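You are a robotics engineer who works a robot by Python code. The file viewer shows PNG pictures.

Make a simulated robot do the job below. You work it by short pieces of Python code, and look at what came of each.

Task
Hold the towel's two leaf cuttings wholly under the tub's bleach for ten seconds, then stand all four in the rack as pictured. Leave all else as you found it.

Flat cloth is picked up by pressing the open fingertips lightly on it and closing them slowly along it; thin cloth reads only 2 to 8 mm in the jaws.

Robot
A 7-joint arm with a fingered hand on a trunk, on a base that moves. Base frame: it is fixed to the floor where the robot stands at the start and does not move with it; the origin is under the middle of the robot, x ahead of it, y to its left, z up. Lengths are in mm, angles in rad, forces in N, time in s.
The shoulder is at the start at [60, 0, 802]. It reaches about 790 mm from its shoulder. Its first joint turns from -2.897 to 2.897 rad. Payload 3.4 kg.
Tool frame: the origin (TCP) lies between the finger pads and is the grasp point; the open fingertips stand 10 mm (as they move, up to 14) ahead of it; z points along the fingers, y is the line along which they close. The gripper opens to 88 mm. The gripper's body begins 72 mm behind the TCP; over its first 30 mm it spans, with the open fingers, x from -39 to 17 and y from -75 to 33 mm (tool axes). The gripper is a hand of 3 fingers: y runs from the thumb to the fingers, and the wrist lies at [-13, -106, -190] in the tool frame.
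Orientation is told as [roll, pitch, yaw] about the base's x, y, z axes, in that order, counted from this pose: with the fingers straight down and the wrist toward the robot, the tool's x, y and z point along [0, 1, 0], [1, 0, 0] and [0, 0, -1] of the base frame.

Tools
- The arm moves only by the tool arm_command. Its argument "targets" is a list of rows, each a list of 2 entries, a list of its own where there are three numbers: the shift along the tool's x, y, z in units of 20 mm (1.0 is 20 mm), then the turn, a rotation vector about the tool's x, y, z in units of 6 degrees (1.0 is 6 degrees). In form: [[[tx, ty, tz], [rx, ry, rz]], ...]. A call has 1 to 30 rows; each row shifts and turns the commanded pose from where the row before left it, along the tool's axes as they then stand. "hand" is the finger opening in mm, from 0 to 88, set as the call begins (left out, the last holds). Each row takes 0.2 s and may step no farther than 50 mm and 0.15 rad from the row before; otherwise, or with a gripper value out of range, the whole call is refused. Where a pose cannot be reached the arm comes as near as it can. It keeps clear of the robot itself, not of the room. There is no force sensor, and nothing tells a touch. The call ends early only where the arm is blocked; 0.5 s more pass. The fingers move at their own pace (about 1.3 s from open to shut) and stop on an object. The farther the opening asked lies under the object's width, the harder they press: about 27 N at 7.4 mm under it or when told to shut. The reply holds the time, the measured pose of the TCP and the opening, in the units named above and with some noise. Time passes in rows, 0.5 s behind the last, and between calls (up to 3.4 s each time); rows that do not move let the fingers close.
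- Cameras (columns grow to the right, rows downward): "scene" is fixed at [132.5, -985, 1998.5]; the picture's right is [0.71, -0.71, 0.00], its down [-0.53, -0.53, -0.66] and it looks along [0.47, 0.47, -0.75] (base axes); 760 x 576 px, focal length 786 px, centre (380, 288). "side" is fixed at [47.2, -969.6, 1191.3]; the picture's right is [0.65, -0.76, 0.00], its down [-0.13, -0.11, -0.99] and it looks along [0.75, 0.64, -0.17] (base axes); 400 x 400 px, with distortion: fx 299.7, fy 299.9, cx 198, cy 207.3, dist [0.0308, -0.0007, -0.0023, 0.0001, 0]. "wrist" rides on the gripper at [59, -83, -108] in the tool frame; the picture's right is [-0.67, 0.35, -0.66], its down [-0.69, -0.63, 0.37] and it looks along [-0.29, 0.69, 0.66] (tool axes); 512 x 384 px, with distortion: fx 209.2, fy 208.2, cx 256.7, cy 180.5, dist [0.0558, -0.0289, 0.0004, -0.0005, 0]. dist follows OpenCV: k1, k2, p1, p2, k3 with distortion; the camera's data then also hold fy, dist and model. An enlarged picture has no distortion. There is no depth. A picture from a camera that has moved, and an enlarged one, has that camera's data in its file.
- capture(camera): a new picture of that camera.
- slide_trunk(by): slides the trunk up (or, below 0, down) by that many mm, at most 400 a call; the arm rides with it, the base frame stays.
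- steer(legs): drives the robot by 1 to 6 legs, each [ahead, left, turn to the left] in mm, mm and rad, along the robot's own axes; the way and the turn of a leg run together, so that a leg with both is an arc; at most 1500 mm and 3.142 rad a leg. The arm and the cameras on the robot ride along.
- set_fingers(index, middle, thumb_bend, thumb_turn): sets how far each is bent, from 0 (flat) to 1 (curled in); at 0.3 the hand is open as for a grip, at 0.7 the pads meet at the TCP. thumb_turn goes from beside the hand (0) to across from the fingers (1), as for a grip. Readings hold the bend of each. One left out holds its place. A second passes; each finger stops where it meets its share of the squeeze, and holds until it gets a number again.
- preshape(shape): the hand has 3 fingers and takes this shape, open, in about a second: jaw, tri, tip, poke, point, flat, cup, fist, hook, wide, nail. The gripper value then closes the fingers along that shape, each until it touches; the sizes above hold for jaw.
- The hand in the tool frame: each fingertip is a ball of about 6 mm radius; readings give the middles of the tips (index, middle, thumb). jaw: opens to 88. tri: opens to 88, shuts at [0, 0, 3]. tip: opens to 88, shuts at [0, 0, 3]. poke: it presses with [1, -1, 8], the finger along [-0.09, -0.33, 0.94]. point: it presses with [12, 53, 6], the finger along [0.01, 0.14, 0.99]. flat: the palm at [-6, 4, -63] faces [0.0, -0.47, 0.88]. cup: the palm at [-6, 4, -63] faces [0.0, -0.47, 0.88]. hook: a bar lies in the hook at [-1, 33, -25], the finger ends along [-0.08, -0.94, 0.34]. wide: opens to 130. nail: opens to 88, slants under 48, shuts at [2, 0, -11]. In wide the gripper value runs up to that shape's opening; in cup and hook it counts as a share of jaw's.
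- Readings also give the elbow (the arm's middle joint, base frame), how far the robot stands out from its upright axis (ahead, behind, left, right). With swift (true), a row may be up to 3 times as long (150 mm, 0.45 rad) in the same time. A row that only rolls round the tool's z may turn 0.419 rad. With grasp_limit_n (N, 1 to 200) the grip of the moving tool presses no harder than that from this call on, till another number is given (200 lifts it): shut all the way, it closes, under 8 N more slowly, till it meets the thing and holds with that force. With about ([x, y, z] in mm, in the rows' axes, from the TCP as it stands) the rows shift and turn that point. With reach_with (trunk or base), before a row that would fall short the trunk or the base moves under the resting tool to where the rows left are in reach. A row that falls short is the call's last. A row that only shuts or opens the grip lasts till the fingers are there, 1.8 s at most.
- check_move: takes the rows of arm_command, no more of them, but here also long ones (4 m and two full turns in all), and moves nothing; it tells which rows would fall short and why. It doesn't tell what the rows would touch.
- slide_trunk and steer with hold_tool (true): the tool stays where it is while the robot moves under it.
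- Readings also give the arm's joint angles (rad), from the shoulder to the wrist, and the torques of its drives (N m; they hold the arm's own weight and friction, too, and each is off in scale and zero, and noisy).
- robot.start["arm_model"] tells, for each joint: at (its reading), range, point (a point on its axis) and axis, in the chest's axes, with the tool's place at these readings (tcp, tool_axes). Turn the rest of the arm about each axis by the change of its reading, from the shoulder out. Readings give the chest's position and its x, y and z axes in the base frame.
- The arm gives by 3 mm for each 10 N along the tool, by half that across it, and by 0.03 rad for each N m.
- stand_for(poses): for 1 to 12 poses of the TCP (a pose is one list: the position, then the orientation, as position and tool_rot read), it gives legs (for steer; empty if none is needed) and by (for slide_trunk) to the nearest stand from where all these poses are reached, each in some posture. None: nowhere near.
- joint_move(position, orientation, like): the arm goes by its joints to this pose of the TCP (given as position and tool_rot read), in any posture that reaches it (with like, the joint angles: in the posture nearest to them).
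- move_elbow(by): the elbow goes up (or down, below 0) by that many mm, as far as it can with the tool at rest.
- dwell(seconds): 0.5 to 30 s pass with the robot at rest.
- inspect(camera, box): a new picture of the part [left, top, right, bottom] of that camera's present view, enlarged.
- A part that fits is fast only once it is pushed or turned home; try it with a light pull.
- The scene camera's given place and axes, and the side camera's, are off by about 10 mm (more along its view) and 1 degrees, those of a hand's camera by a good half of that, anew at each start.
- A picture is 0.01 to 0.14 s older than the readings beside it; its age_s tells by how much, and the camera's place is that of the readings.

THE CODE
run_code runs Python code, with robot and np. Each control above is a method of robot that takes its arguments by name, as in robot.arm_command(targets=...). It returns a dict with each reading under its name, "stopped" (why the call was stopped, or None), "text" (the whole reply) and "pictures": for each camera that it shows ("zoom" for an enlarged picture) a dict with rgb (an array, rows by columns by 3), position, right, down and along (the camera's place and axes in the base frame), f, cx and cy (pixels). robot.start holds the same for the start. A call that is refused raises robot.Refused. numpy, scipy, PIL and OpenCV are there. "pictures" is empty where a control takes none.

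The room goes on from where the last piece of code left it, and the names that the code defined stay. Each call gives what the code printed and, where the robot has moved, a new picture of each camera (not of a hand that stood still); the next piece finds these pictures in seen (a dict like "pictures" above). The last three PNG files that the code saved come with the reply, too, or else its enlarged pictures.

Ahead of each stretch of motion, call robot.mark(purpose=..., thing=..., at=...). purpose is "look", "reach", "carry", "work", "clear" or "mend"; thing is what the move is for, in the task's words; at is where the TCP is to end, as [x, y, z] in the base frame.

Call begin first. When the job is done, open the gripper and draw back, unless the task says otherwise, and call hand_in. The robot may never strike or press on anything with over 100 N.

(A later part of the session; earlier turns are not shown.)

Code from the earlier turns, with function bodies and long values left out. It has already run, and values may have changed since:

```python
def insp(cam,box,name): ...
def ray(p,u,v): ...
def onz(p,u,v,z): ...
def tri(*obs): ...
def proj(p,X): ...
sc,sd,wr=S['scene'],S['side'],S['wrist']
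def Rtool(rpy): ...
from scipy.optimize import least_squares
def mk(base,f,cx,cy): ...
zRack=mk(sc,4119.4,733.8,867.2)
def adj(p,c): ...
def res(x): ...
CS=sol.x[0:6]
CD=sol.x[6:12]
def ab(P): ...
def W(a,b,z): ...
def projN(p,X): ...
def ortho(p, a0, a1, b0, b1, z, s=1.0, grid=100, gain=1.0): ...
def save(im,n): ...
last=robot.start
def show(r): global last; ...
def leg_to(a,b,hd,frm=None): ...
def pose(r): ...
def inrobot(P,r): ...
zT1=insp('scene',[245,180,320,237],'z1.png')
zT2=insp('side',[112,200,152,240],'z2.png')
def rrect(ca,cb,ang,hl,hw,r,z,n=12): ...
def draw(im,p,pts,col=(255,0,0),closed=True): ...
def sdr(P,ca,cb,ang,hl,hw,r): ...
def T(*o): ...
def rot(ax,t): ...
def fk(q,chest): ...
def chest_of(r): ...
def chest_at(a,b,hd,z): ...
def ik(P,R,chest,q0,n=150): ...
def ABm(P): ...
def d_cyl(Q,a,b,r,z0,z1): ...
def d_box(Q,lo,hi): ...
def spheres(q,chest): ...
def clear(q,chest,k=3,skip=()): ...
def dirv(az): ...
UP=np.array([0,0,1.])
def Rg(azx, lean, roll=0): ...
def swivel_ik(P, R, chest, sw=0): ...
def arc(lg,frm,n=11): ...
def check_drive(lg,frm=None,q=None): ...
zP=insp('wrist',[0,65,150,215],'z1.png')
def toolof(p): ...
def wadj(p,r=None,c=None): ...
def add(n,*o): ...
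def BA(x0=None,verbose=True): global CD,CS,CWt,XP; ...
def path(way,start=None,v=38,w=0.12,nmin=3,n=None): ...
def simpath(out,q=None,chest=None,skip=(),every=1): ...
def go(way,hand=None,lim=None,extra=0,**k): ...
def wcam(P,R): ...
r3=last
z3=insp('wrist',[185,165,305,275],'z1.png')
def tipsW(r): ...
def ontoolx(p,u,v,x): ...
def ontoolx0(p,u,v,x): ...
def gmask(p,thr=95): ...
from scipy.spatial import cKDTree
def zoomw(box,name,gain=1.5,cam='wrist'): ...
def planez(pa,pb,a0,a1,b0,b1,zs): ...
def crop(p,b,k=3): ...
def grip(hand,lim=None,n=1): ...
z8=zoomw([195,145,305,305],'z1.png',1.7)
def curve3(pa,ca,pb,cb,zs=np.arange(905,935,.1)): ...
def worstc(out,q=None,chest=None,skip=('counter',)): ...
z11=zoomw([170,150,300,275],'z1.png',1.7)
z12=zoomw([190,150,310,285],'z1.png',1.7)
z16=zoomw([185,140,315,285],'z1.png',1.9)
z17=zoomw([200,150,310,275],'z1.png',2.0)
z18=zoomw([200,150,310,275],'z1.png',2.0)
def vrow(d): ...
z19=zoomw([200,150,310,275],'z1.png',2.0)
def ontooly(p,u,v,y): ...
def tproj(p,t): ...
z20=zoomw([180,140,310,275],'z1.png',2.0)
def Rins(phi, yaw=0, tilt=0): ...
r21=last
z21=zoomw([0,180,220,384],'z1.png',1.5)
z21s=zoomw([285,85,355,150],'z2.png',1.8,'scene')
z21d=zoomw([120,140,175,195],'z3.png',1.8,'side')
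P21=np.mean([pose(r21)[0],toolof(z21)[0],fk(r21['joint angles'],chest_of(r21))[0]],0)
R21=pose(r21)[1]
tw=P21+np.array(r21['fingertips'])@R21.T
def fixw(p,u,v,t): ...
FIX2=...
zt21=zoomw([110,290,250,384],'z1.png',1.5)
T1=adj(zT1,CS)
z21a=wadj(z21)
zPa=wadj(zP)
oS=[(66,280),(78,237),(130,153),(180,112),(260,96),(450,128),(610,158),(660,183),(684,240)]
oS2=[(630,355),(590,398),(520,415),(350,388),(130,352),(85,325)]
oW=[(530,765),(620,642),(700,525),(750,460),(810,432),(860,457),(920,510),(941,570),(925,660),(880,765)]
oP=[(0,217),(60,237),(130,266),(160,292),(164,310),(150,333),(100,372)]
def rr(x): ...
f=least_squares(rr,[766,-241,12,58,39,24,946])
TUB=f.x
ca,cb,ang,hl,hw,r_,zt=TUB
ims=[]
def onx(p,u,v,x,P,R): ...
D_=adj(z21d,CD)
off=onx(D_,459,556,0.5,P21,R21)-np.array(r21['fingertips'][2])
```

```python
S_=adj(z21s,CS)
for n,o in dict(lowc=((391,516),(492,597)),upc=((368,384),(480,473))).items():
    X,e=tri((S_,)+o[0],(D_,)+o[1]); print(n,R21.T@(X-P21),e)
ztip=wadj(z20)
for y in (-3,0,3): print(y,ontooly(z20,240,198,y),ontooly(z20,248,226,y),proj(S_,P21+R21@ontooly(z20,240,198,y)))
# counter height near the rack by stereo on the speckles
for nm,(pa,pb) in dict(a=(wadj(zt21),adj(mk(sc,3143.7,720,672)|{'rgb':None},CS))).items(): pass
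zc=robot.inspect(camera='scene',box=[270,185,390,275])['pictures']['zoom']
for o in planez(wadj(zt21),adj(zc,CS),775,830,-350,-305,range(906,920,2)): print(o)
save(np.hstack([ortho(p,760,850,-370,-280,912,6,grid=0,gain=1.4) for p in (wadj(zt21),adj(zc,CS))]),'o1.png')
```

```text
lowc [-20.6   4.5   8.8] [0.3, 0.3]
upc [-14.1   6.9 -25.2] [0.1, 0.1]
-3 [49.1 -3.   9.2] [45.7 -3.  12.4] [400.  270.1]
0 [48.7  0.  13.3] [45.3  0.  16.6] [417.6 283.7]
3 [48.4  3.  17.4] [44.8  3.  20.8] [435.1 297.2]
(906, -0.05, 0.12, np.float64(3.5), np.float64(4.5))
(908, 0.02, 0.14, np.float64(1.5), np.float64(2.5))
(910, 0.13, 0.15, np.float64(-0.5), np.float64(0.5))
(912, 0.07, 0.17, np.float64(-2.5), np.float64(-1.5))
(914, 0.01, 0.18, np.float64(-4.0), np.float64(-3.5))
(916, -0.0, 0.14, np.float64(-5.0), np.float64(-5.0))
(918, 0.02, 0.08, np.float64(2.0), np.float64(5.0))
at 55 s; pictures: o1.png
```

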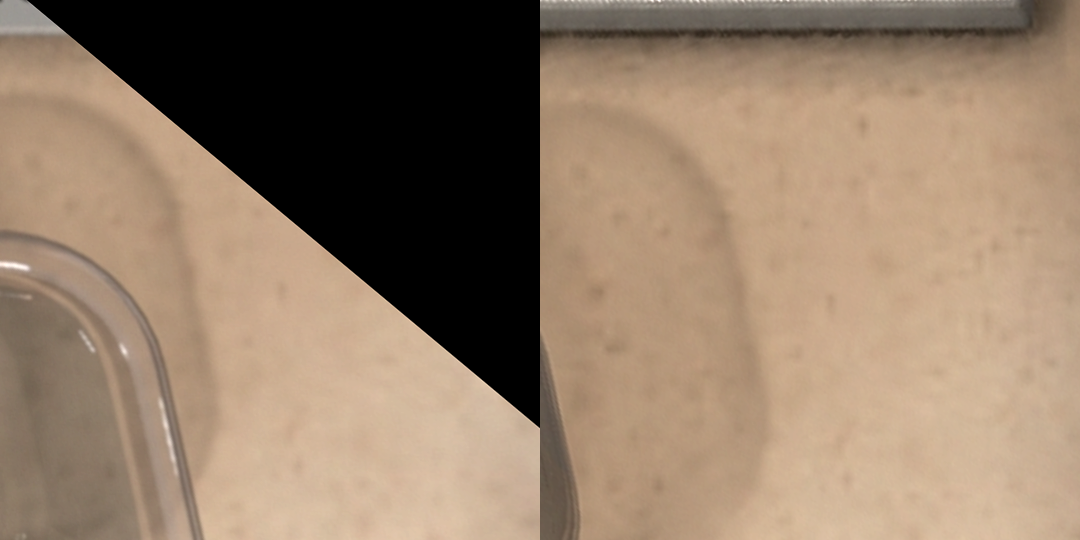

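```python
ZC=910.
Rd=Rg(98,3,-12); Pd=W(869,-329,932.5)
way=[(W(862,-322,975),Rg(90,4,-12)),(Pd+UP*4,Rd)]
rows,out=path(way); simpath(out,every=3,skip=('counter',))
robot.mark(purpose='carry',thing='pointed leaf cutting',at=Pd.tolist())
r=go(way,v=25)
z22=zoomw([170,140,320,290],'z1.png',1.7)
z22s=zoomw([300,155,385,220],'z2.png',1.5,'scene')
z22d=zoomw([130,180,185,235],'z3.png',1.8,'side')
```

```text
0 [ 835. -297. 1100.] err 0 0.0 [-0.77, 0.15, -0.77, 1.76, -0.72, 0.89, 1.61] [(113, 'fan', 19), (170, 'tub', 22)]
3 [ 839. -301. 1084.] err 0 0.0 [-0.73, 0.06, -0.78, 1.91, -0.77, 0.6, 1.36] [(137, 'fan', 19), (153, 'tub', 22)]
6 [ 847. -308. 1046.] err 0 0.0 [-0.49, 0.1, -0.69, 2.0, -0.29, 0.22, 0.59] [(114, 'tub', 22), (133, 'soil', 23)]
9 [ 859. -319.  992.] err 0 0.0 [0.67, 0.26, 0.39, 1.98, 0.98, 0.16, -1.12] [(62, 'tub', 22), (79, 'rack', 23)]
12 [ 869. -329.  937.] err 0 0.0 [0.92, 0.54, 0.62, 1.88, 1.09, 0.21, -1.62] [(23, 'rack', 23), (29, 'tub', 22)]
{'t': 58.0, 'stopped': None, 'position': [929.4, -50.2, 937.3], 'tool_rot': [0.052, -0.206, 0.448], 'finger_gap': 1.5, 'joint angles': [0.918, 0.541, 0.616, 1.871, 1.063, 0.216, -1.587], 'robot x, y, heading': [361.7, -117.4, 0.318], 'stands out': [590.0, 280.0, 269.0, 273.0], 'trunk travel left (down, up)': [-544.0, 46.0]} ab [ 870.1 -330.4  937.3] elbow [ 479.5 -336.2 1280. ]
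miss [ 1.1 -1.4  0.8] [-0.1  0.2 -0. ] tips [[1.4, 4.7, 3.0], [-6.7, -2.8, -44.8], [0.3, -8.0, 1.8]] [0.7, 0.97, 0.68, 1.0]
at 58 s; pictures: scene, wrist, side, z1.png, z2.png, z3.png
```

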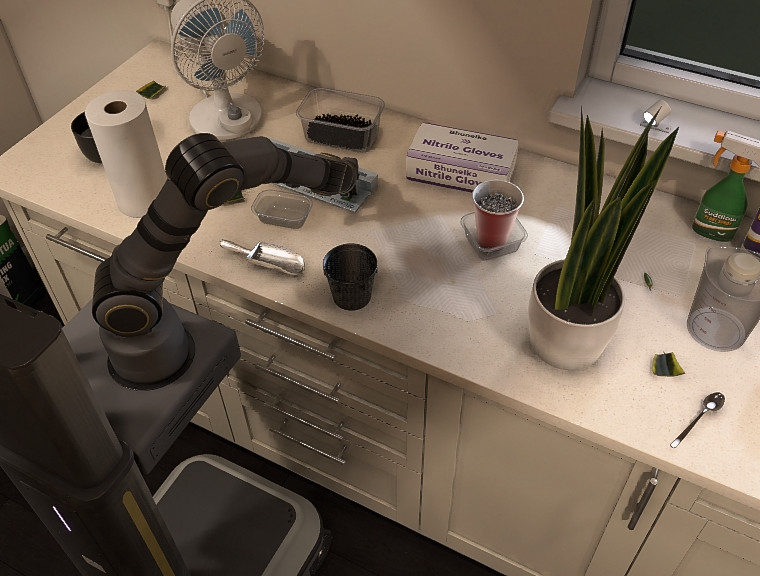

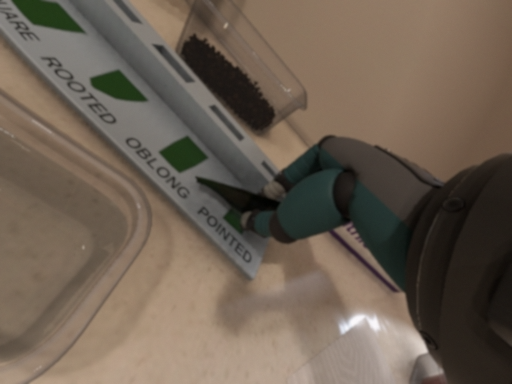

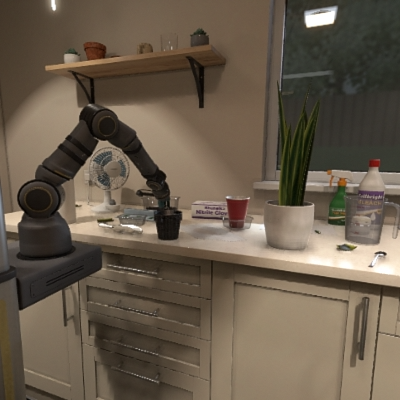

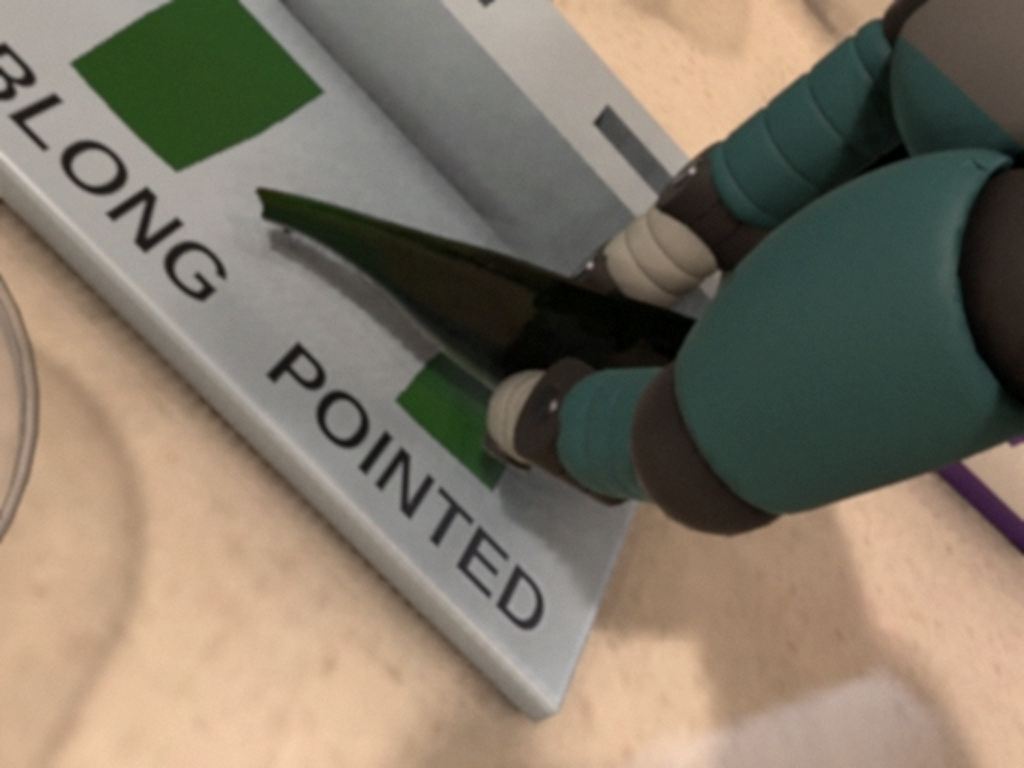

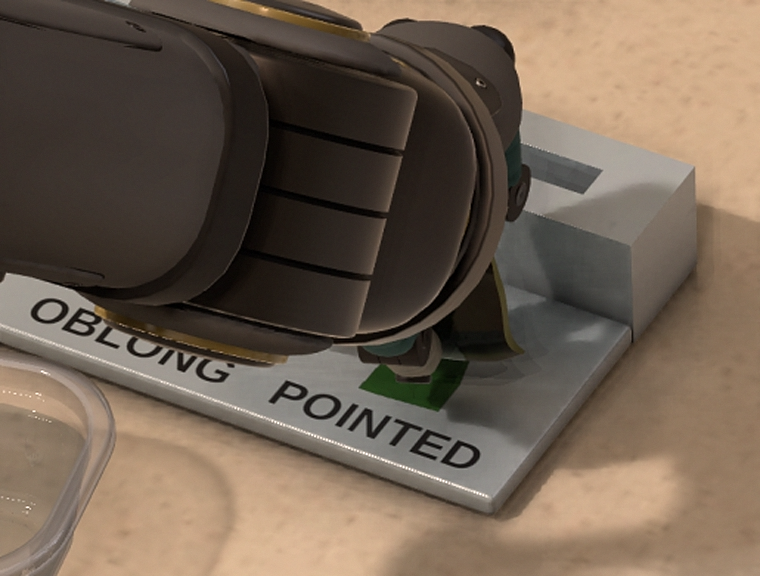

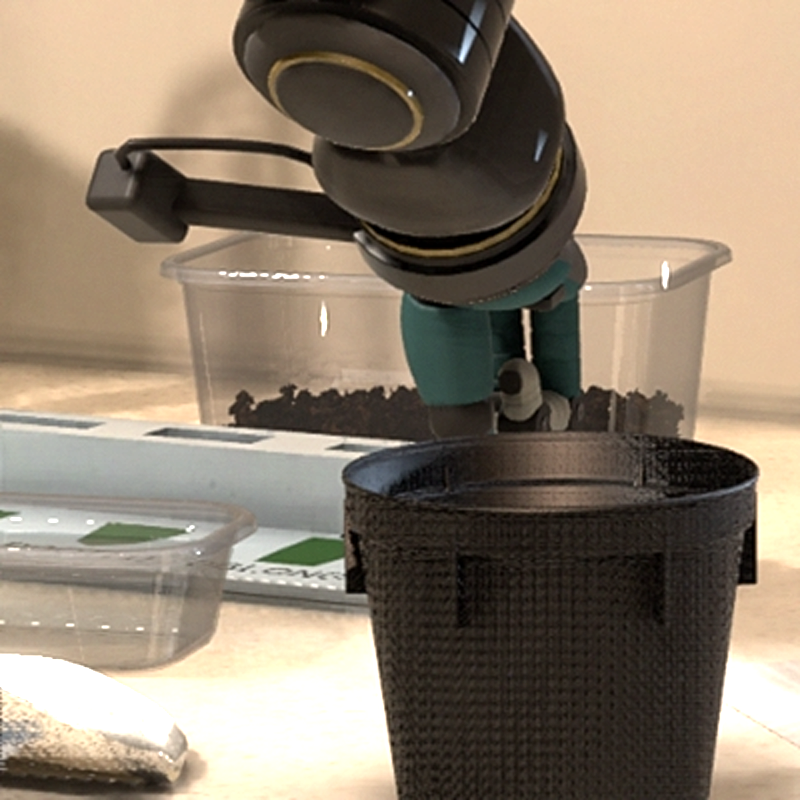

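```python
z22a=wadj(z22); s22=adj(z22s,CS); P,R=pose(last)
print('picL',T((z22a,397,399),(s22,359,389)),'picR',T((z22a,494,489),(s22,444,411)),'corner',T((z22a,556,708),(s22,494,506)),'s4b',T((z22a,608,105),(adj(zRack,CS),595,245)))
print('pOb1',T((z22a,71,63),(wadj(z21),593,386)))
print(proj(z22a,XP['pOb2']),proj(z22a,XP['rkFR']),proj(z22a,XP['s4a']))
tp=ontooly(z22,265,218,-3.5); print(tp,ab(P+R@tp),ab(P+R@[-20.6,4.5,8.8]),proj(s22,P+R@[-20.6,4.5,8.8]),ABm(tipsW(last)),proj(s22,tipsW(last)[2]))
print(ab(toolof(z22)[0]),ab(fk(last['joint angles'],chest_of(last))[0]))
```

```text
picL (array([ 862.4, -317.3,  919.2]), [0.1, 0.1]) picR (array([ 865.5, -338.1,  918.1]), [0.2, 0.2]) corner (array([ 845.1, -363.1,  916.3]), [0.6, 0.6]) s4b (array([ 933.7, -310.1,  941.9]), [0.3, 0.3])
pOb1 (array([ 863.7, -250.9,  918. ]), [0.1, 0.1])
[325.4  89.9] [564.5 704.4] [593.6 118. ]
[45.  -3.5 15.6] [ 863.1 -285.2  923.6] [ 879.3 -349.4  928.6] [513.9 357. ] [[ 875.1 -328.1  935.4]
 [ 859.7 -341.   980.2]
 [ 862.7 -331.   933.9]] [408.6 357.9]
[ 871.4 -330.2  937.2] [ 870.6 -329.1  936.1]
at 58 s; pictures: none, as the robot has not moved
```

```python
P,R=pose(last)
r=go([(P+W(-1.5,1,-5.8),R)],v=3)
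robot.mark(purpose='clear',thing='pointed leaf cutting',at=W(856,-329,935).tolist())
P,R=pose(last)
r=go([(P+W(-12,-1.5,3),Rg(98,3,-4))],hand=52,n=6)
z23=zoomw([170,140,320,290],'z1.png',1.7)
z23s=zoomw([300,155,385,220],'z2.png',1.5,'scene')
```

```text
{'t': 59.2, 'stopped': None, 'position': [927.1, -49.7, 931.2], 'tool_rot': [0.055, -0.207, 0.449], 'finger_gap': 1.5, 'joint angles': [0.949, 0.562, 0.651, 1.883, 1.082, 0.192, -1.628], 'robot x, y, heading': [361.7, -117.4, 0.318], 'stands out': [589.0, 280.0, 269.0, 273.0], 'trunk travel left (down, up)': [-544.0, 46.0]} ab [ 868.1 -329.2  931.2] elbow [ 479.3 -341.7 1278.7]
miss [-0.5  0.2 -0.3] [0.2 0.  0.1] tips [[1.4, 4.7, 3.0], [-6.7, -2.8, -44.8], [0.3, -8.0, 1.8]] [0.7, 0.97, 0.68, 1.0]
{'t': 60.9, 'stopped': None, 'position': [915.6, -54.0, 932.4], 'tool_rot': [0.05, -0.076, 0.449], 'finger_gap': 52.2, 'joint angles': [0.642, 0.466, 0.305, 1.833, 0.81, 0.347, -1.227], 'robot x, y, heading': [361.7, -117.4, 0.318], 'stands out': [592.0, 280.0, 269.0, 273.0], 'trunk travel left (down, up)': [-544.0, 46.0]} ab [ 855.8 -329.8  932.4] elbow [ 491.4 -301.8 1291.1]
miss [-0.3  0.9 -1.8] [ 0.  -0.4  0. ] tips [[-0.3, 31.8, 4.1], [-7.2, -3.7, -41.1], [-0.2, -32.9, 2.0]] [0.46, 0.93, 0.48, 1.0]
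at 61 s; pictures: scene, wrist, side, z1.png, z2.png
```

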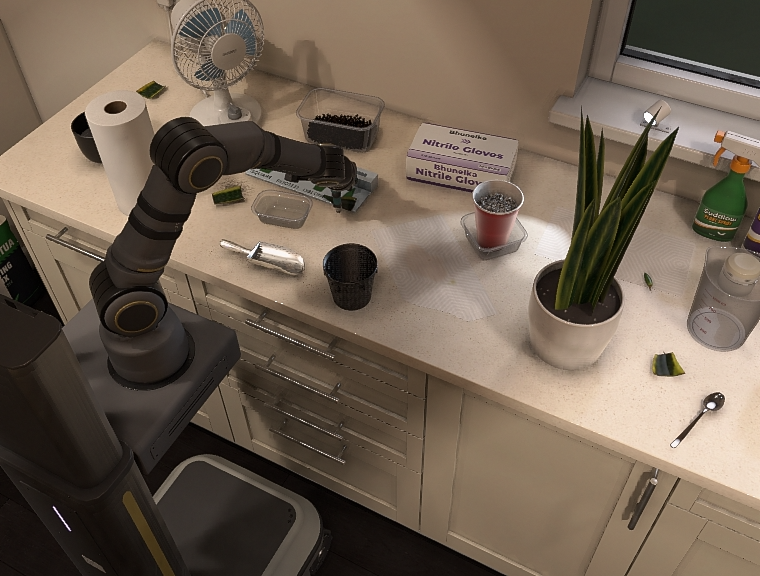

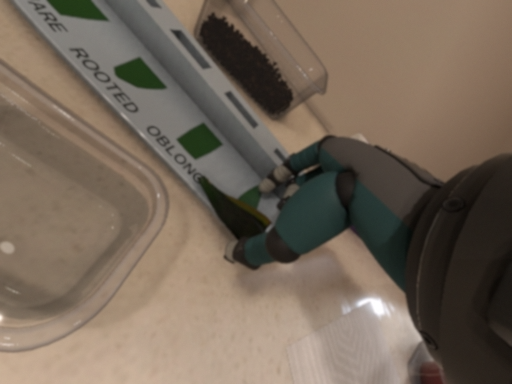

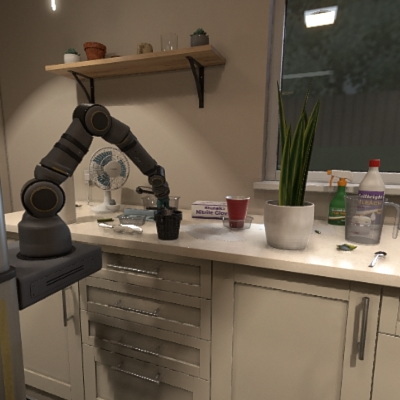

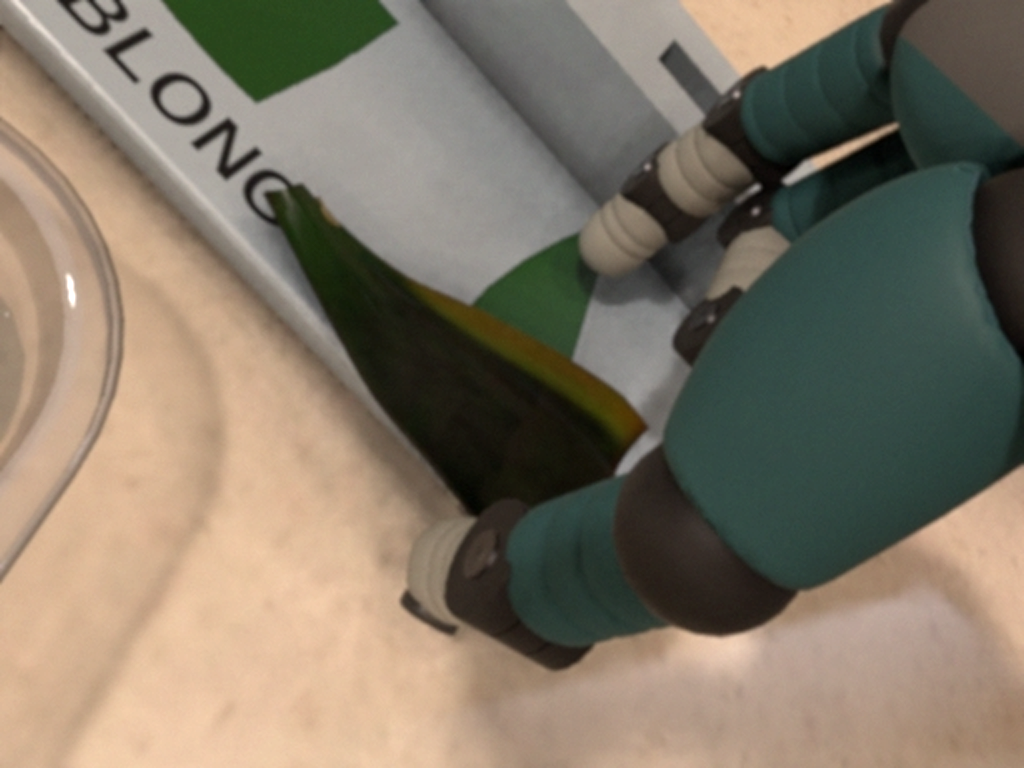

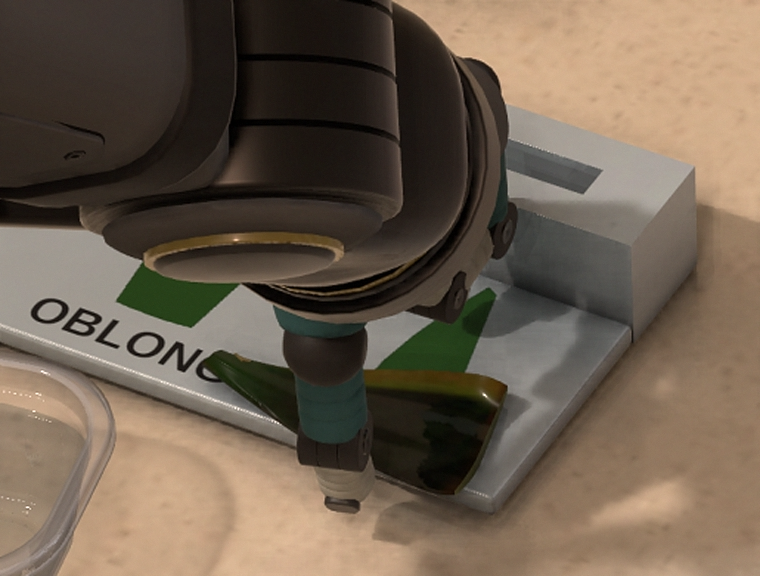

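```python
z23a=wadj(z23); s23=adj(z23s,CS)
print('bR',T((z23a,648,428),(s23,508,385)),'tipL',T((z23a,265,196),(s23,204,358)),'tipR',T((z23a,301,184),(s23,218,349)),'pic',T((z23a,256,102),(s23,193,328)))
RW=[(648,428),(615,392),(570,360),(520,330),(470,305),(410,279),(360,245),(301,184)]
RS=[(508,385),(490,378),(450,372),(410,370),(365,370),(290,367),(250,359),(218,349)]
LW=[(265,196),(295,250),(330,325),(365,385),(420,450),(470,515)]
LS=[(204,358),(240,392),(297,435),(376,476),(430,491),(454,494)]
zs=np.arange(912,940,.1)
print(curve3(z23a,RW,s23,RS,zs)); print(curve3(z23a,LW,s23,LS,zs))
for z in (920.5,922): print(z,[ab(onz(z23a,u,v,z))[:2] for u,v in LW], ab(onz(s23,454,494,z)))
print(ab(toolof(z23)[0]),ab(fk(last['joint angles'],chest_of(last))[0]))
```

```text
bR (array([ 872. , -351.7,  925.9]), [0.6, 0.6]) tipL (array([ 848.2, -283.4,  924.6]), [1.4, 1.4]) tipR (array([ 852.6, -285.1,  925.5]), [0.5, 0.5]) pic (array([ 864.4, -270.7,  917.1]), [0.5, 0.5])
[[ 856.5 -344.3  939.9    0.2]
 [ 865.2 -340.7  931.5    0.1]
 [ 865.6 -332.7  928.4    0.2]
 [ 864.2 -323.8  926.1    0.1]
 [ 859.3 -315.   926.7    0.2]
 [ 850.2 -305.1  930.8    0.1]
 [ 839.7 -296.3  939.8    0.2]
 [ 852.1 -285.1  925.3    4.2]]
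[[ 856.8 -282.4  912.     5. ]
 [ 853.9 -291.6  912.     1.3]
 [ 849.1 -303.4  912.     3.5]
 [ 841.2 -312.4  918.7    3.3]
 [ 844.1 -326.   913.8    0.1]
 [ 840.1 -337.   917.2    0.1]]
920.5 [array([ 849.8, -282.9]), array([ 847.1, -291.5]), array([ 842.6, -302.6]), array([ 839.9, -312.1]), array([ 839.1, -324.2]), array([ 837.7, -335.8])] [ 839.8 -355.4  920.5]
922 [array([ 848.5, -283. ]), array([ 845.9, -291.5]), array([ 841.4, -302.5]), array([ 838.8, -311.8]), array([ 838. , -323.7]), array([ 836.6, -335.3])] [ 838.4 -356.3  922. ]
[ 856.4 -330.2  933.5] [ 856.3 -330.4  932.8]
at 61 s; pictures: none, as the robot has not moved
```

```python
from scipy.optimize import minimize
TA,TB,TANG=767.3,-239.3,12.5
def tubcloud():
    P=[]
    for z in np.arange(913,946.1,1):
        hl=np.interp(z,[913,918,935,946],[44,47,52,53.3]); hw=hl-20
        P.append(rrect(TA,TB,TANG,hl,hw,hw-11.5,z,n=25))
    for d in np.arange(0,6,1): P.append(rrect(TA,TB,TANG,53.3+d,33.3+d,22+d,946,n=25))
    out=[]
    for L in P:
        L=np.r_[L,L[:1]]; s=np.r_[0,np.cumsum(np.linalg.norm(np.diff(L,axis=0),axis=1))]; t=np.arange(0,s[-1],1.)
        out.append(np.c_[[np.interp(t,s,L[:,k]) for k in range(3)]].T)
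    return np.vstack(out)
TK=cKDTree(tubcloud())
def tubdist(X):
    d=TK.query(X)[0]; Q=ABm(X); c,s=np.cos(np.radians(TANG)),np.sin(np.radians(TANG)); x=(Q[:,0]-TA)*c+(Q[:,1]-TB)*s; y=-(Q[:,0]-TA)*s+(Q[:,1]-TB)*c
    hl=np.interp(Q[:,2],[913,918,935,946],[44,47,52,53.3]); hw=hl-20; r=hw-11.5
    qx=np.abs(x)-(hw-r); qy=np.abs(y)-(hl-r); sd=np.hypot(np.maximum(qx,0),np.maximum(qy,0))+np.minimum(np.maximum(qx,qy),0)-r
    d=np.where((sd>0)&(Q[:,2]<946),-d,d); return np.minimum(d,Q[:,2]-912.5)
def fingers(g):
    G=[0,17,33,46,55,81]
    tt=np.array([0,-g/2-6,2.5]); ti=np.array([0,g/2+6,3.3])
    ip=np.array([0,np.interp(g,G,[-15.5,-24.8,-32.7,-37.5,-39.2,-43.2]),np.interp(g,G,[-14.7,-15.2,-16.3,-16.4,-17,-17])]); mcp=np.array([0,np.interp(g,G,[-25.5,-31,-35,-37,-37,-37]),-44]); cmc=np.array([0,-24,-72.])
    dip=np.array([2,np.interp(g,G,[11.5,17.5,24.9,31.2,34,40.1]),-10.8]); pip=np.array([4,np.interp(g,G,[19,26.8,32.5,37,38,38.6]),-27]); im=np.array([10,25,-65.])
    S=[]
    for (a,ra),(b,rb) in (((tt,6.6),(ip,7.2)),((ip,7.2),(mcp,7.5)),((mcp,9),(cmc,14)),((ti,6),(dip,6.9)),((dip,6.5),(pip,7.3)),((pip,7.3),(im,7.5)),((np.array([-8.4,23,-25.6]),7.5),(np.array([-7.4,-1.8,-30.7]),6.9))):
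        for t in np.linspace(0,1,7): S.append(np.r_[a+(b-a)*t,ra+(rb-ra)*t])
    d=(tt-ip)/np.linalg.norm(tt-ip); S.append(np.r_[tt+np.array([0,-d[2],d[1]])*6.3+d*1.5,2.2])
    return np.array(S)
def dipopt(leafT,g,R0,yaws,top=932.5):
    F=fingers(g); best=None
    def ev(x):
        R=rot(UP,np.radians(x[3]))@R0@rot([0,1,0],np.radians(x[4]))@rot([1,0,0],np.radians(x[5])); P=W(*x[:3])
        L=P+leafT@R.T; df=(tubdist(P+F[:,:3]@R.T)-F[:,3]).min(); dl=tubdist(L).min(); return df,dl,L[:,2].max(),P,R
    def cost(x):
        df,dl,zt_,_,_=ev(x); return -min(df,dl)+3*max(0,zt_-top)+0.002*(x[4]**2+x[5]**2)
    for y in yaws:
        s=minimize(cost,[TA,TB,931,y,0,0],method='Nelder-Mead',options=dict(maxfev=900,initial_simplex=np.array([TA,TB,931,y,0,0])+np.r_[[np.zeros(6)],np.diag([3,5,2,8,4,4])]))
        if best is None or s.fun<best.fun: best=s
    return best.x,ev(best.x)
# pointed leaf outline: s, w(+ toward thumb/left edge), h rel. to the edges
so=np.array([0,8,17,27,36,45,57,70.]); wl=np.array([16.5,17.5,16.7,15,13.3,11,6.5,2.5]); wrr=np.array([16.5,16.5,15.5,13.3,10.5,6.5,3.5,2.5])
for sg in (20,28,36,43):
  for phi in (28,38):
    g=np.interp(sg,so,wl+wrr); off=np.interp(sg,so,(wl-wrr)/2)
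    pts=np.array([[s-sg,-(w-off),h] for s,w,h in list(zip(so,wl,0*so+.5))+list(zip(so,-wrr,0*so+1.5))+[(0,0,-6),(30,0,-5.5)]])
    pts=np.c_[pts[:,0],-pts[:,1],pts[:,2]]  # world at az 0: a=L, b=left
    R0_=Rg(0,-phi); leafT=np.array([W(*p) for p in pts])@R0_+[0,0,2.9]
    x,(df,dl,zt_,P,R)=dipopt(leafT,g,R0_,(75,102,130)); print(sg,phi,round(g),x,round(df,1),round(dl,1),round(zt_,1))
```

```text
20 28 31 [ 769.5 -243.2  931.   141.5    3.2   14.4] 2.6 2.6 932.5
20 38 31 [ 770.9 -251.4  929.8  150.     4.8   20. ] 2.0 2.0 932.5
28 28 28 [ 765.9 -230.8  931.1   66.9    3.1  -10.7] 1.8 1.8 932.5
28 38 28 [ 770.9 -235.3  933.3  125.4    0.1    4.5] -0.2 0.4 932.5
36 28 24 [ 765.6 -232.1  932.4   76.5    1.2   -5.9] 1.6 1.6 932.5
36 38 24 [ 770.8 -235.1  933.4  117.8   -0.1    0.8] 0.4 0.5 932.5
43 28 19 [ 767.4 -233.8  932.1   80.     2.1   -8.2] 3.0 3.3 932.5
43 38 19 [ 768.2 -235.7  933.4  116.3    0.3    4.2] 1.5 1.5 932.5
at 61 s; pictures: none, as the robot has not moved
```

```python
Lp=[ab(onz(z23a,u,v,z)) for u,v,z in ((265,196,923),(281,226,922.7),(295,250,922.4),(312,287,922))]; Rp_=[ab(onz(z23a,u,v,z)) for u,v,z in ((301,184,924.8),(322,205,924.6),(340,226,924.4),(360,245,924.2),(385,263,924))]
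print(np.array(Lp),np.array(Rp_))
Rtp=Rg(82,-28,-3); Ctp=W(849.3,-293.5,924.5)
Ph=Ctp+UP*11-Rtp@[0,0,3]
way=[(pose(last)[0]+W(-1,6,8),Rg(95,-3,-4)),(Ph,Rtp)]
rows,out=path(way,v=15,w=.1); simpath(out,every=2,skip=('counter',))
robot.mark(purpose='reach',thing='pointed leaf cutting',at=(Ph-UP*11).tolist())
r=go(way,v=15,w=.1,hand=20)
z24=zoomw([200,150,310,270],'z1.png',1.7)
z24s=zoomw([295,165,365,218],'z2.png',1.5,'scene')
```

```text
[[ 847.7 -283.1  923. ]
 [ 846.4 -287.7  922.7]
 [ 845.6 -291.5  922.4]
 [ 843.6 -296.9  922. ]] [[ 852.5 -285.   924.8]
 [ 852.9 -289.2  924.6]
 [ 852.9 -293.2  924.4]
 [ 853.5 -297.2  924.2]
 [ 854.8 -301.7  924. ]]
0 [ 856. -328.  936.] err 0 0.0 [0.6, 0.44, 0.28, 1.86, 0.79, 0.3, -1.18] [(18, 'rack', 23), (26, 'tub', 22)]
2 [ 854. -318.  940.] err 0 0.0 [0.19, 0.36, -0.06, 1.93, 0.54, 0.16, -0.81] [(18, 'tub', 22), (22, 'rack', 23)]
4 [ 852. -306.  940.] err 0 0.0 [-0.58, 0.46, -0.77, 1.96, 0.31, 0.13, -0.35] [(14, 'tub', 22), (21, 'rack', 23)]
6 [ 850. -294.  939.] err 0 0.0 [-0.95, 0.71, -1.11, 1.94, 0.31, 0.2, -0.12] [(10, 'tub', 22), (19, 'rack', 23)]
7 [ 849. -292.  938.] err 0 0.0 [-0.99, 0.76, -1.14, 1.94, 0.32, 0.21, -0.09] [(9, 'tub', 22), (18, 'rack', 23)]
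{'t': 63.0, 'stopped': None, 'position': [898.5, -21.2, 940.0], 'tool_rot': [-0.488, -0.051, 0.172], 'finger_gap': 20.5, 'joint angles': [-0.977, 0.738, -1.131, 1.936, 0.264, 0.215, -0.058], 'robot x, y, heading': [361.7, -117.4, 0.318], 'stands out': [581.0, 280.0, 269.0, 273.0], 'trunk travel left (down, up)': [-544.0, 46.0]} ab [ 849.5 -293.4  940. ] elbow [ 494.3  -85.3 1255.8]
miss [ 0.2 -1.3  1.9] [0.  0.1 0.2] tips [[0.5, 15.1, 3.2], [-6.4, -3.0, -38.8], [0.3, -17.0, 1.9]] [0.61, 0.93, 0.6, 1.0]
at 63 s; pictures: scene, wrist, side, z1.png, z2.png
```

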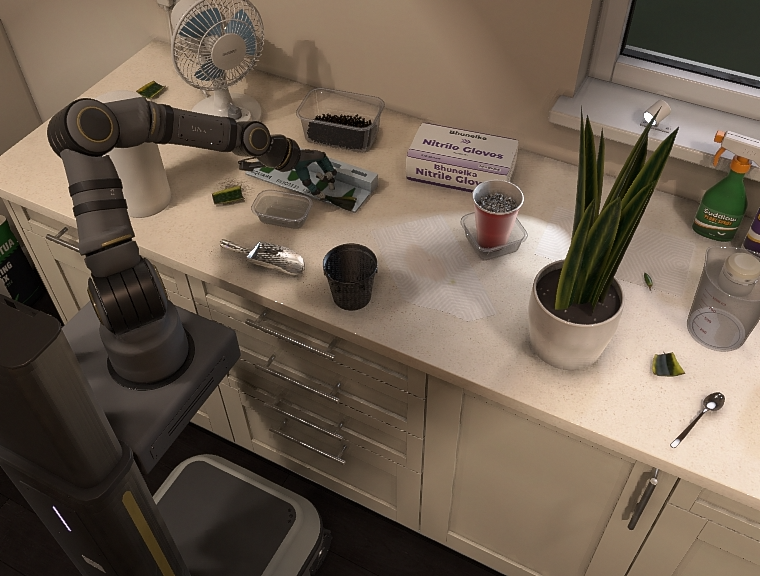

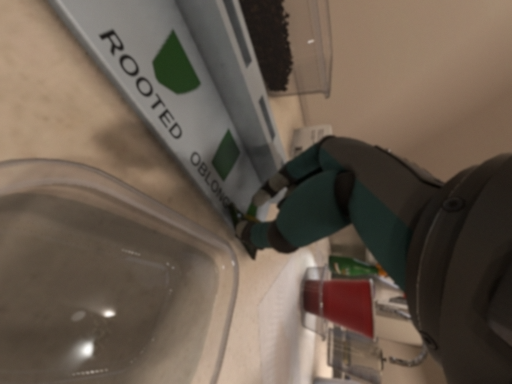

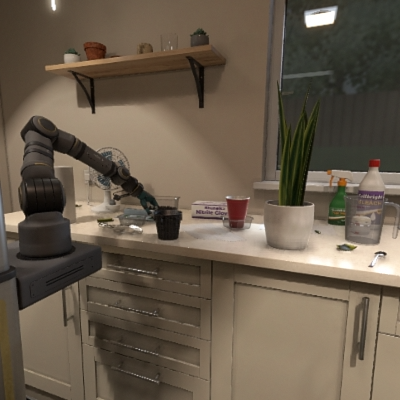

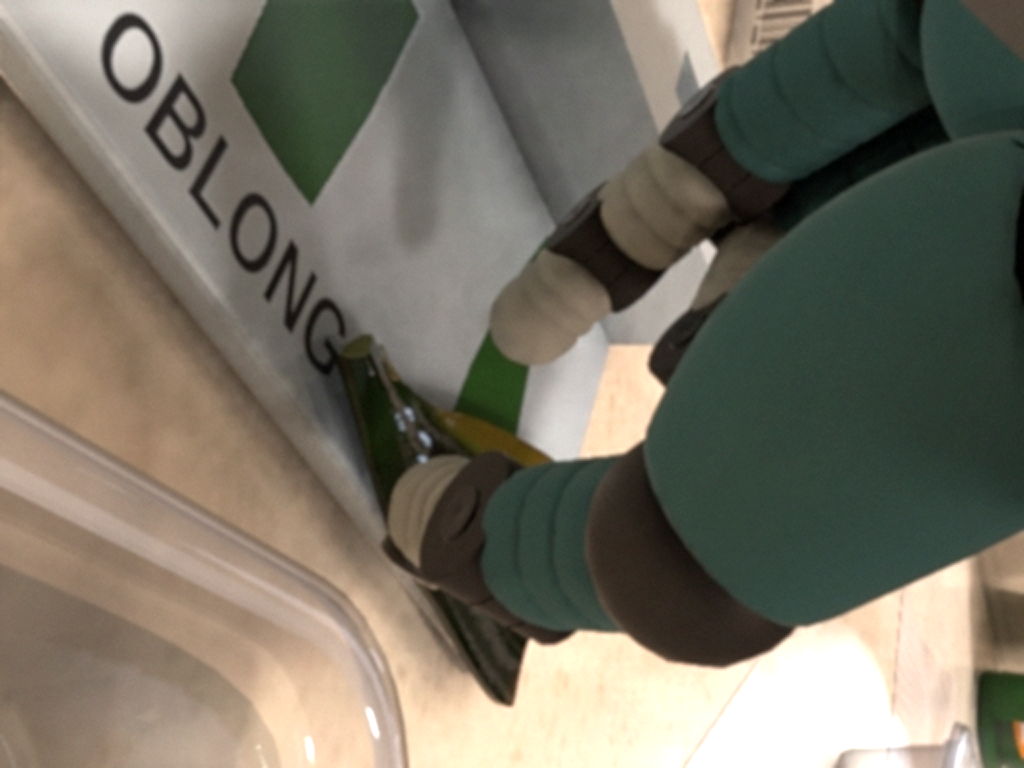

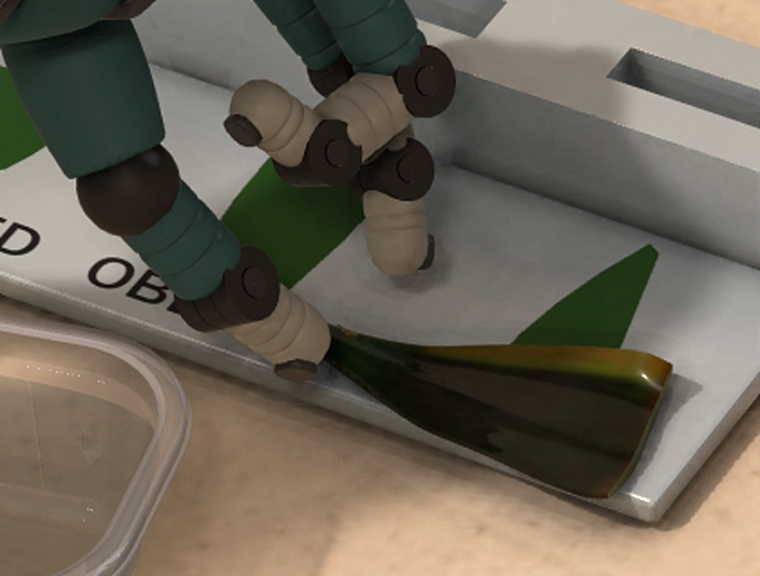

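```python
z24a=wadj(z24); s24=adj(z24s,CS); P,R=pose(last); tw=tipsW(last)
print('tipface',T((z24a,357,348),(s23,211,353)),'tipL',T((z24a,340,357),(s23,204,358)),'tipR',T((z24a,374,339),(s23,218,349)))
print('bL',T((z24a,511,706),(s24,608,498)),'pic',T((z24a,312,206),(s24,286,290)),T((z24a,312,206),(z23a,256,102)))
print('idx',T((z24a,534,323),(s24,396,247)),'thumb',T((z24a,442,510),(s24,299,342)),ABm(tw))
print('notch',T((z24a,392,372),(s24,345,329)))
print(ab(toolof(z24)[0]),ab(fk(last['joint angles'],chest_of(last))[0]),ab(P))
F=fingers(20); Pg=Ph-UP*11
print((tubdist(Pg+F[:,:3]@Rtp.T)-F[:,3]).round().reshape(-1)[:21])
```

```text
tipface (array([ 850.3, -284.4,  925.1]), [1.1, 1.1]) tipL (array([ 848.4, -283.4,  924.3]), [1.4, 1.4]) tipR (array([ 852.1, -285.4,  925.9]), [0.6, 0.6])
bL (array([ 837.8, -356.8,  922.1]), [0.3, 0.3]) pic (array([ 862. , -272.1,  919.8]), [0.9, 0.9]) (array([ 860.7, -271.2,  920.1]), [0.2, 0.2])
idx (array([ 863.8, -297. ,  939.6]), [0.5, 0.5]) thumb (array([ 834. , -293.2,  937.9]), [0.3, 0.3]) [[ 864.5 -296.5  937.7]
 [ 846.4 -280.3  977.1]
 [ 832.7 -291.7  937.3]]
notch (array([ 851.9, -291.6,  925.9]), [0.8, 0.8])
[ 848.8 -293.4  940.8] [ 849.2 -293.2  940.2] [ 849.5 -293.4  940. ]
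[-41. -38. -35. -32. -29. -26. -23. -23. -20.   4.   4.   6.   9.  12.
  10.  14.  18.  21.  25.  29.  32.]
at 63 s; pictures: none, as the robot has not moved
```

```python
P,R=pose(last)
r=go([(P-UP*12,R)],v=5)
r=grip(0,3,n=3)
z25=zoomw([200,150,310,270],'z1.png',1.7)
z25s=zoomw([295,165,365,218],'z2.png',1.5,'scene')
```

```text
{'t': 64.2, 'stopped': None, 'position': [897.2, -20.8, 926.8], 'tool_rot': [-0.492, -0.048, 0.174], 'finger_gap': 20.5, 'joint angles': [-0.956, 0.766, -1.1, 1.937, 0.274, 0.187, -0.049], 'robot x, y, heading': [361.7, -117.4, 0.318], 'stands out': [582.0, 280.0, 269.0, 273.0], 'trunk travel left (down, up)': [-544.0, 46.0]} ab [ 848.4 -292.6  926.8] elbow [ 499.8  -84.3 1246.1]
miss [-1.1  0.8 -1.2] [-0.3  0.1  0.1] tips [[0.5, 15.1, 3.2], [-6.4, -3.0, -38.8], [0.3, -17.0, 1.9]] [0.61, 0.93, 0.6, 1.0]
{'t': 66.0, 'stopped': None, 'position': [897.8, -19.7, 928.0], 'tool_rot': [-0.492, -0.05, 0.174], 'finger_gap': 0.0, 'joint angles': [-0.956, 0.764, -1.101, 1.936, 0.274, 0.188, -0.049], 'robot x, y, heading': [361.7, -117.4, 0.318], 'stands out': [580.0, 280.0, 269.0, 273.0], 'trunk travel left (down, up)': [-544.0, 46.0]} ab [ 849.3 -291.7  928. ] elbow [ 499.8  -84.3 1246.1]
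[[1.0, 3.8, 3.7], [-6.9, -2.7, -43.9], [-0.7, -7.1, 2.4]] [0.68, 0.96, 0.68, 1.0] [[ 853.1 -293.1  924.5]
 [ 846.5 -276.6  969.8]
 [ 842.1 -292.5  925.9]]
at 66 s; pictures: scene, wrist, side, z1.png, z2.png
```

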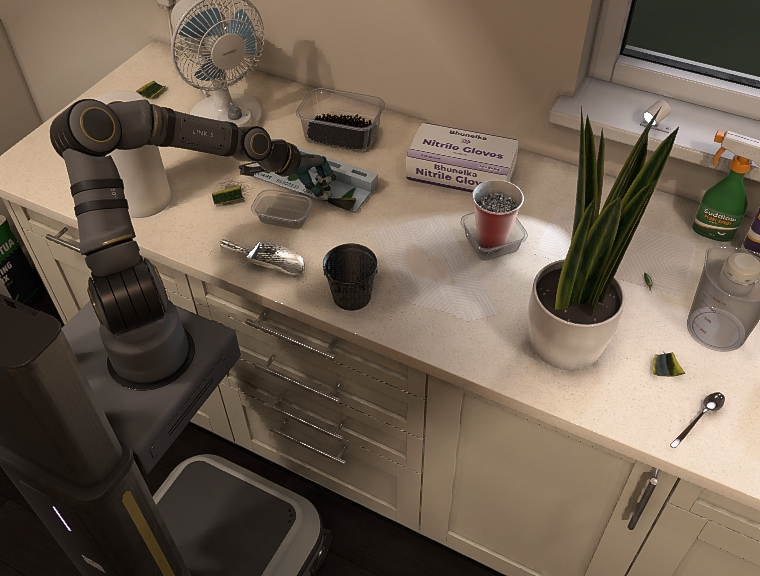

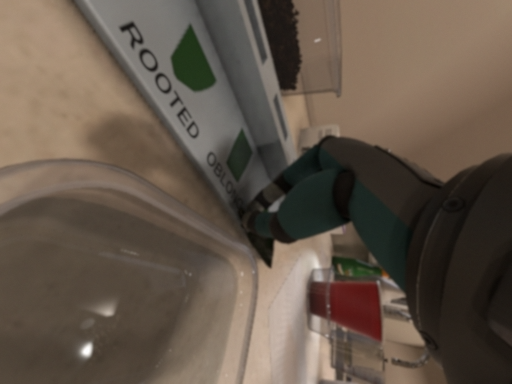

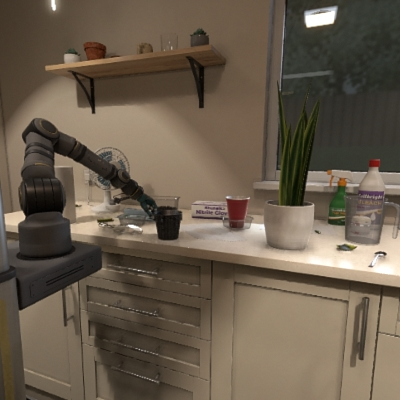

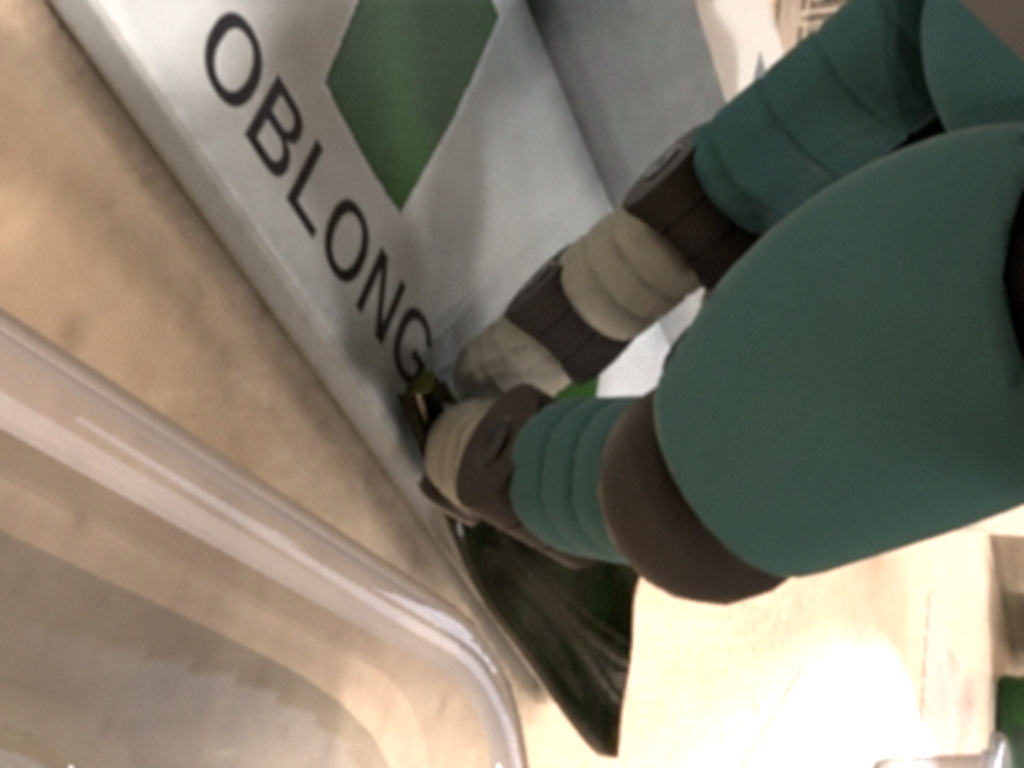

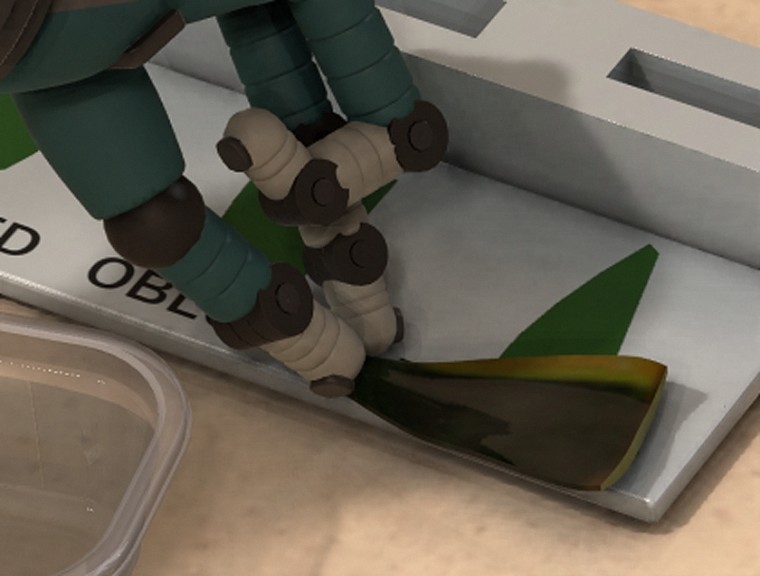

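```python
robot.mark(purpose='mend',thing='pointed leaf cutting',at=W(852,-327,938).tolist())
P,R=pose(last)
Re2=Rg(98,-24,-6); Ph=W(852,-327,936)-Re2@[0,0,3]
way=[(P+W(0,-3,11),R),(Ph,Re2)]
rows,out=path(way,v=10,w=.08); simpath(out,every=2,skip=('counter',))
r=go([(P+W(0,-1,9),R)],v=5,hand=8)
r=go([(Ph,Re2)],v=12,w=.08,hand=38)
z26=zoomw([190,140,310,290],'z1.png',1.7)
z26s=zoomw([295,165,365,218],'z2.png',1.5,'scene')
```

```text
0 [ 849. -292.  933.] err 0 0.0 [-0.97, 0.76, -1.12, 1.94, 0.27, 0.2, -0.05] [(4, 'tub', 22), (14, 'rack', 23)]
2 [ 849. -299.  939.] err 0 0.0 [-0.9, 0.65, -1.06, 1.98, 0.23, 0.12, -0.14] [(10, 'tub', 22), (20, 'rack', 23)]
4 [ 851. -315.  939.] err 0 0.0 [-0.57, 0.44, -0.75, 2.03, 0.13, -0.02, -0.32] [(9, 'tub', 22), (22, 'rack', 23)]
6 [ 852. -326.  939.] err 0 0.0 [-0.24, 0.36, -0.45, 2.04, 0.01, -0.07, -0.37] [(13, 'tub', 22), (23, 'rack', 23)]
{'t': 67.2, 'stopped': None, 'position': [898.5, -20.9, 936.7], 'tool_rot': [-0.49, -0.048, 0.173], 'finger_gap': 6.9, 'joint angles': [-0.969, 0.747, -1.121, 1.934, 0.264, 0.208, -0.056], 'robot x, y, heading': [361.7, -117.4, 0.318], 'stands out': [579.0, 280.0, 269.0, 273.0], 'trunk travel left (down, up)': [-544.0, 46.0]} ab [ 849.6 -293.1  936.7] elbow [ 496.3  -83.6 1254.2]
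miss [ 0.3 -0.4 -0.3] [ 0.1  0.1 -0.1] tips [[1.4, 9.9, 4.2], [-7.4, -2.5, -38.7], [-0.7, -10.7, 3.5]] [0.65, 0.93, 0.67, 1.0]
{'t': 69.0, 'stopped': None, 'position': [912.0, -53.4, 939.5], 'tool_rot': [-0.421, -0.107, 0.443], 'finger_gap': 36.1, 'joint angles': [-0.248, 0.367, -0.457, 2.042, 0.007, -0.068, -0.367], 'robot x, y, heading': [361.7, -117.4, 0.318], 'stands out': [583.0, 280.0, 269.0, 273.0], 'trunk travel left (down, up)': [-544.0, 46.0]} ab [ 852.6 -328.2  939.5] elbow [ 491.  -208.8 1304.6]
miss [ 1.  -2.3  0.8] [-0.1 -0.2 -0.3] tips [[-0.7, 24.6, 4.0], [-7.4, -2.5, -38.7], [0.0, -25.0, 3.1]] [0.52, 0.93, 0.53, 1.0]
at 69 s; pictures: scene, wrist, side, z1.png, z2.png
```

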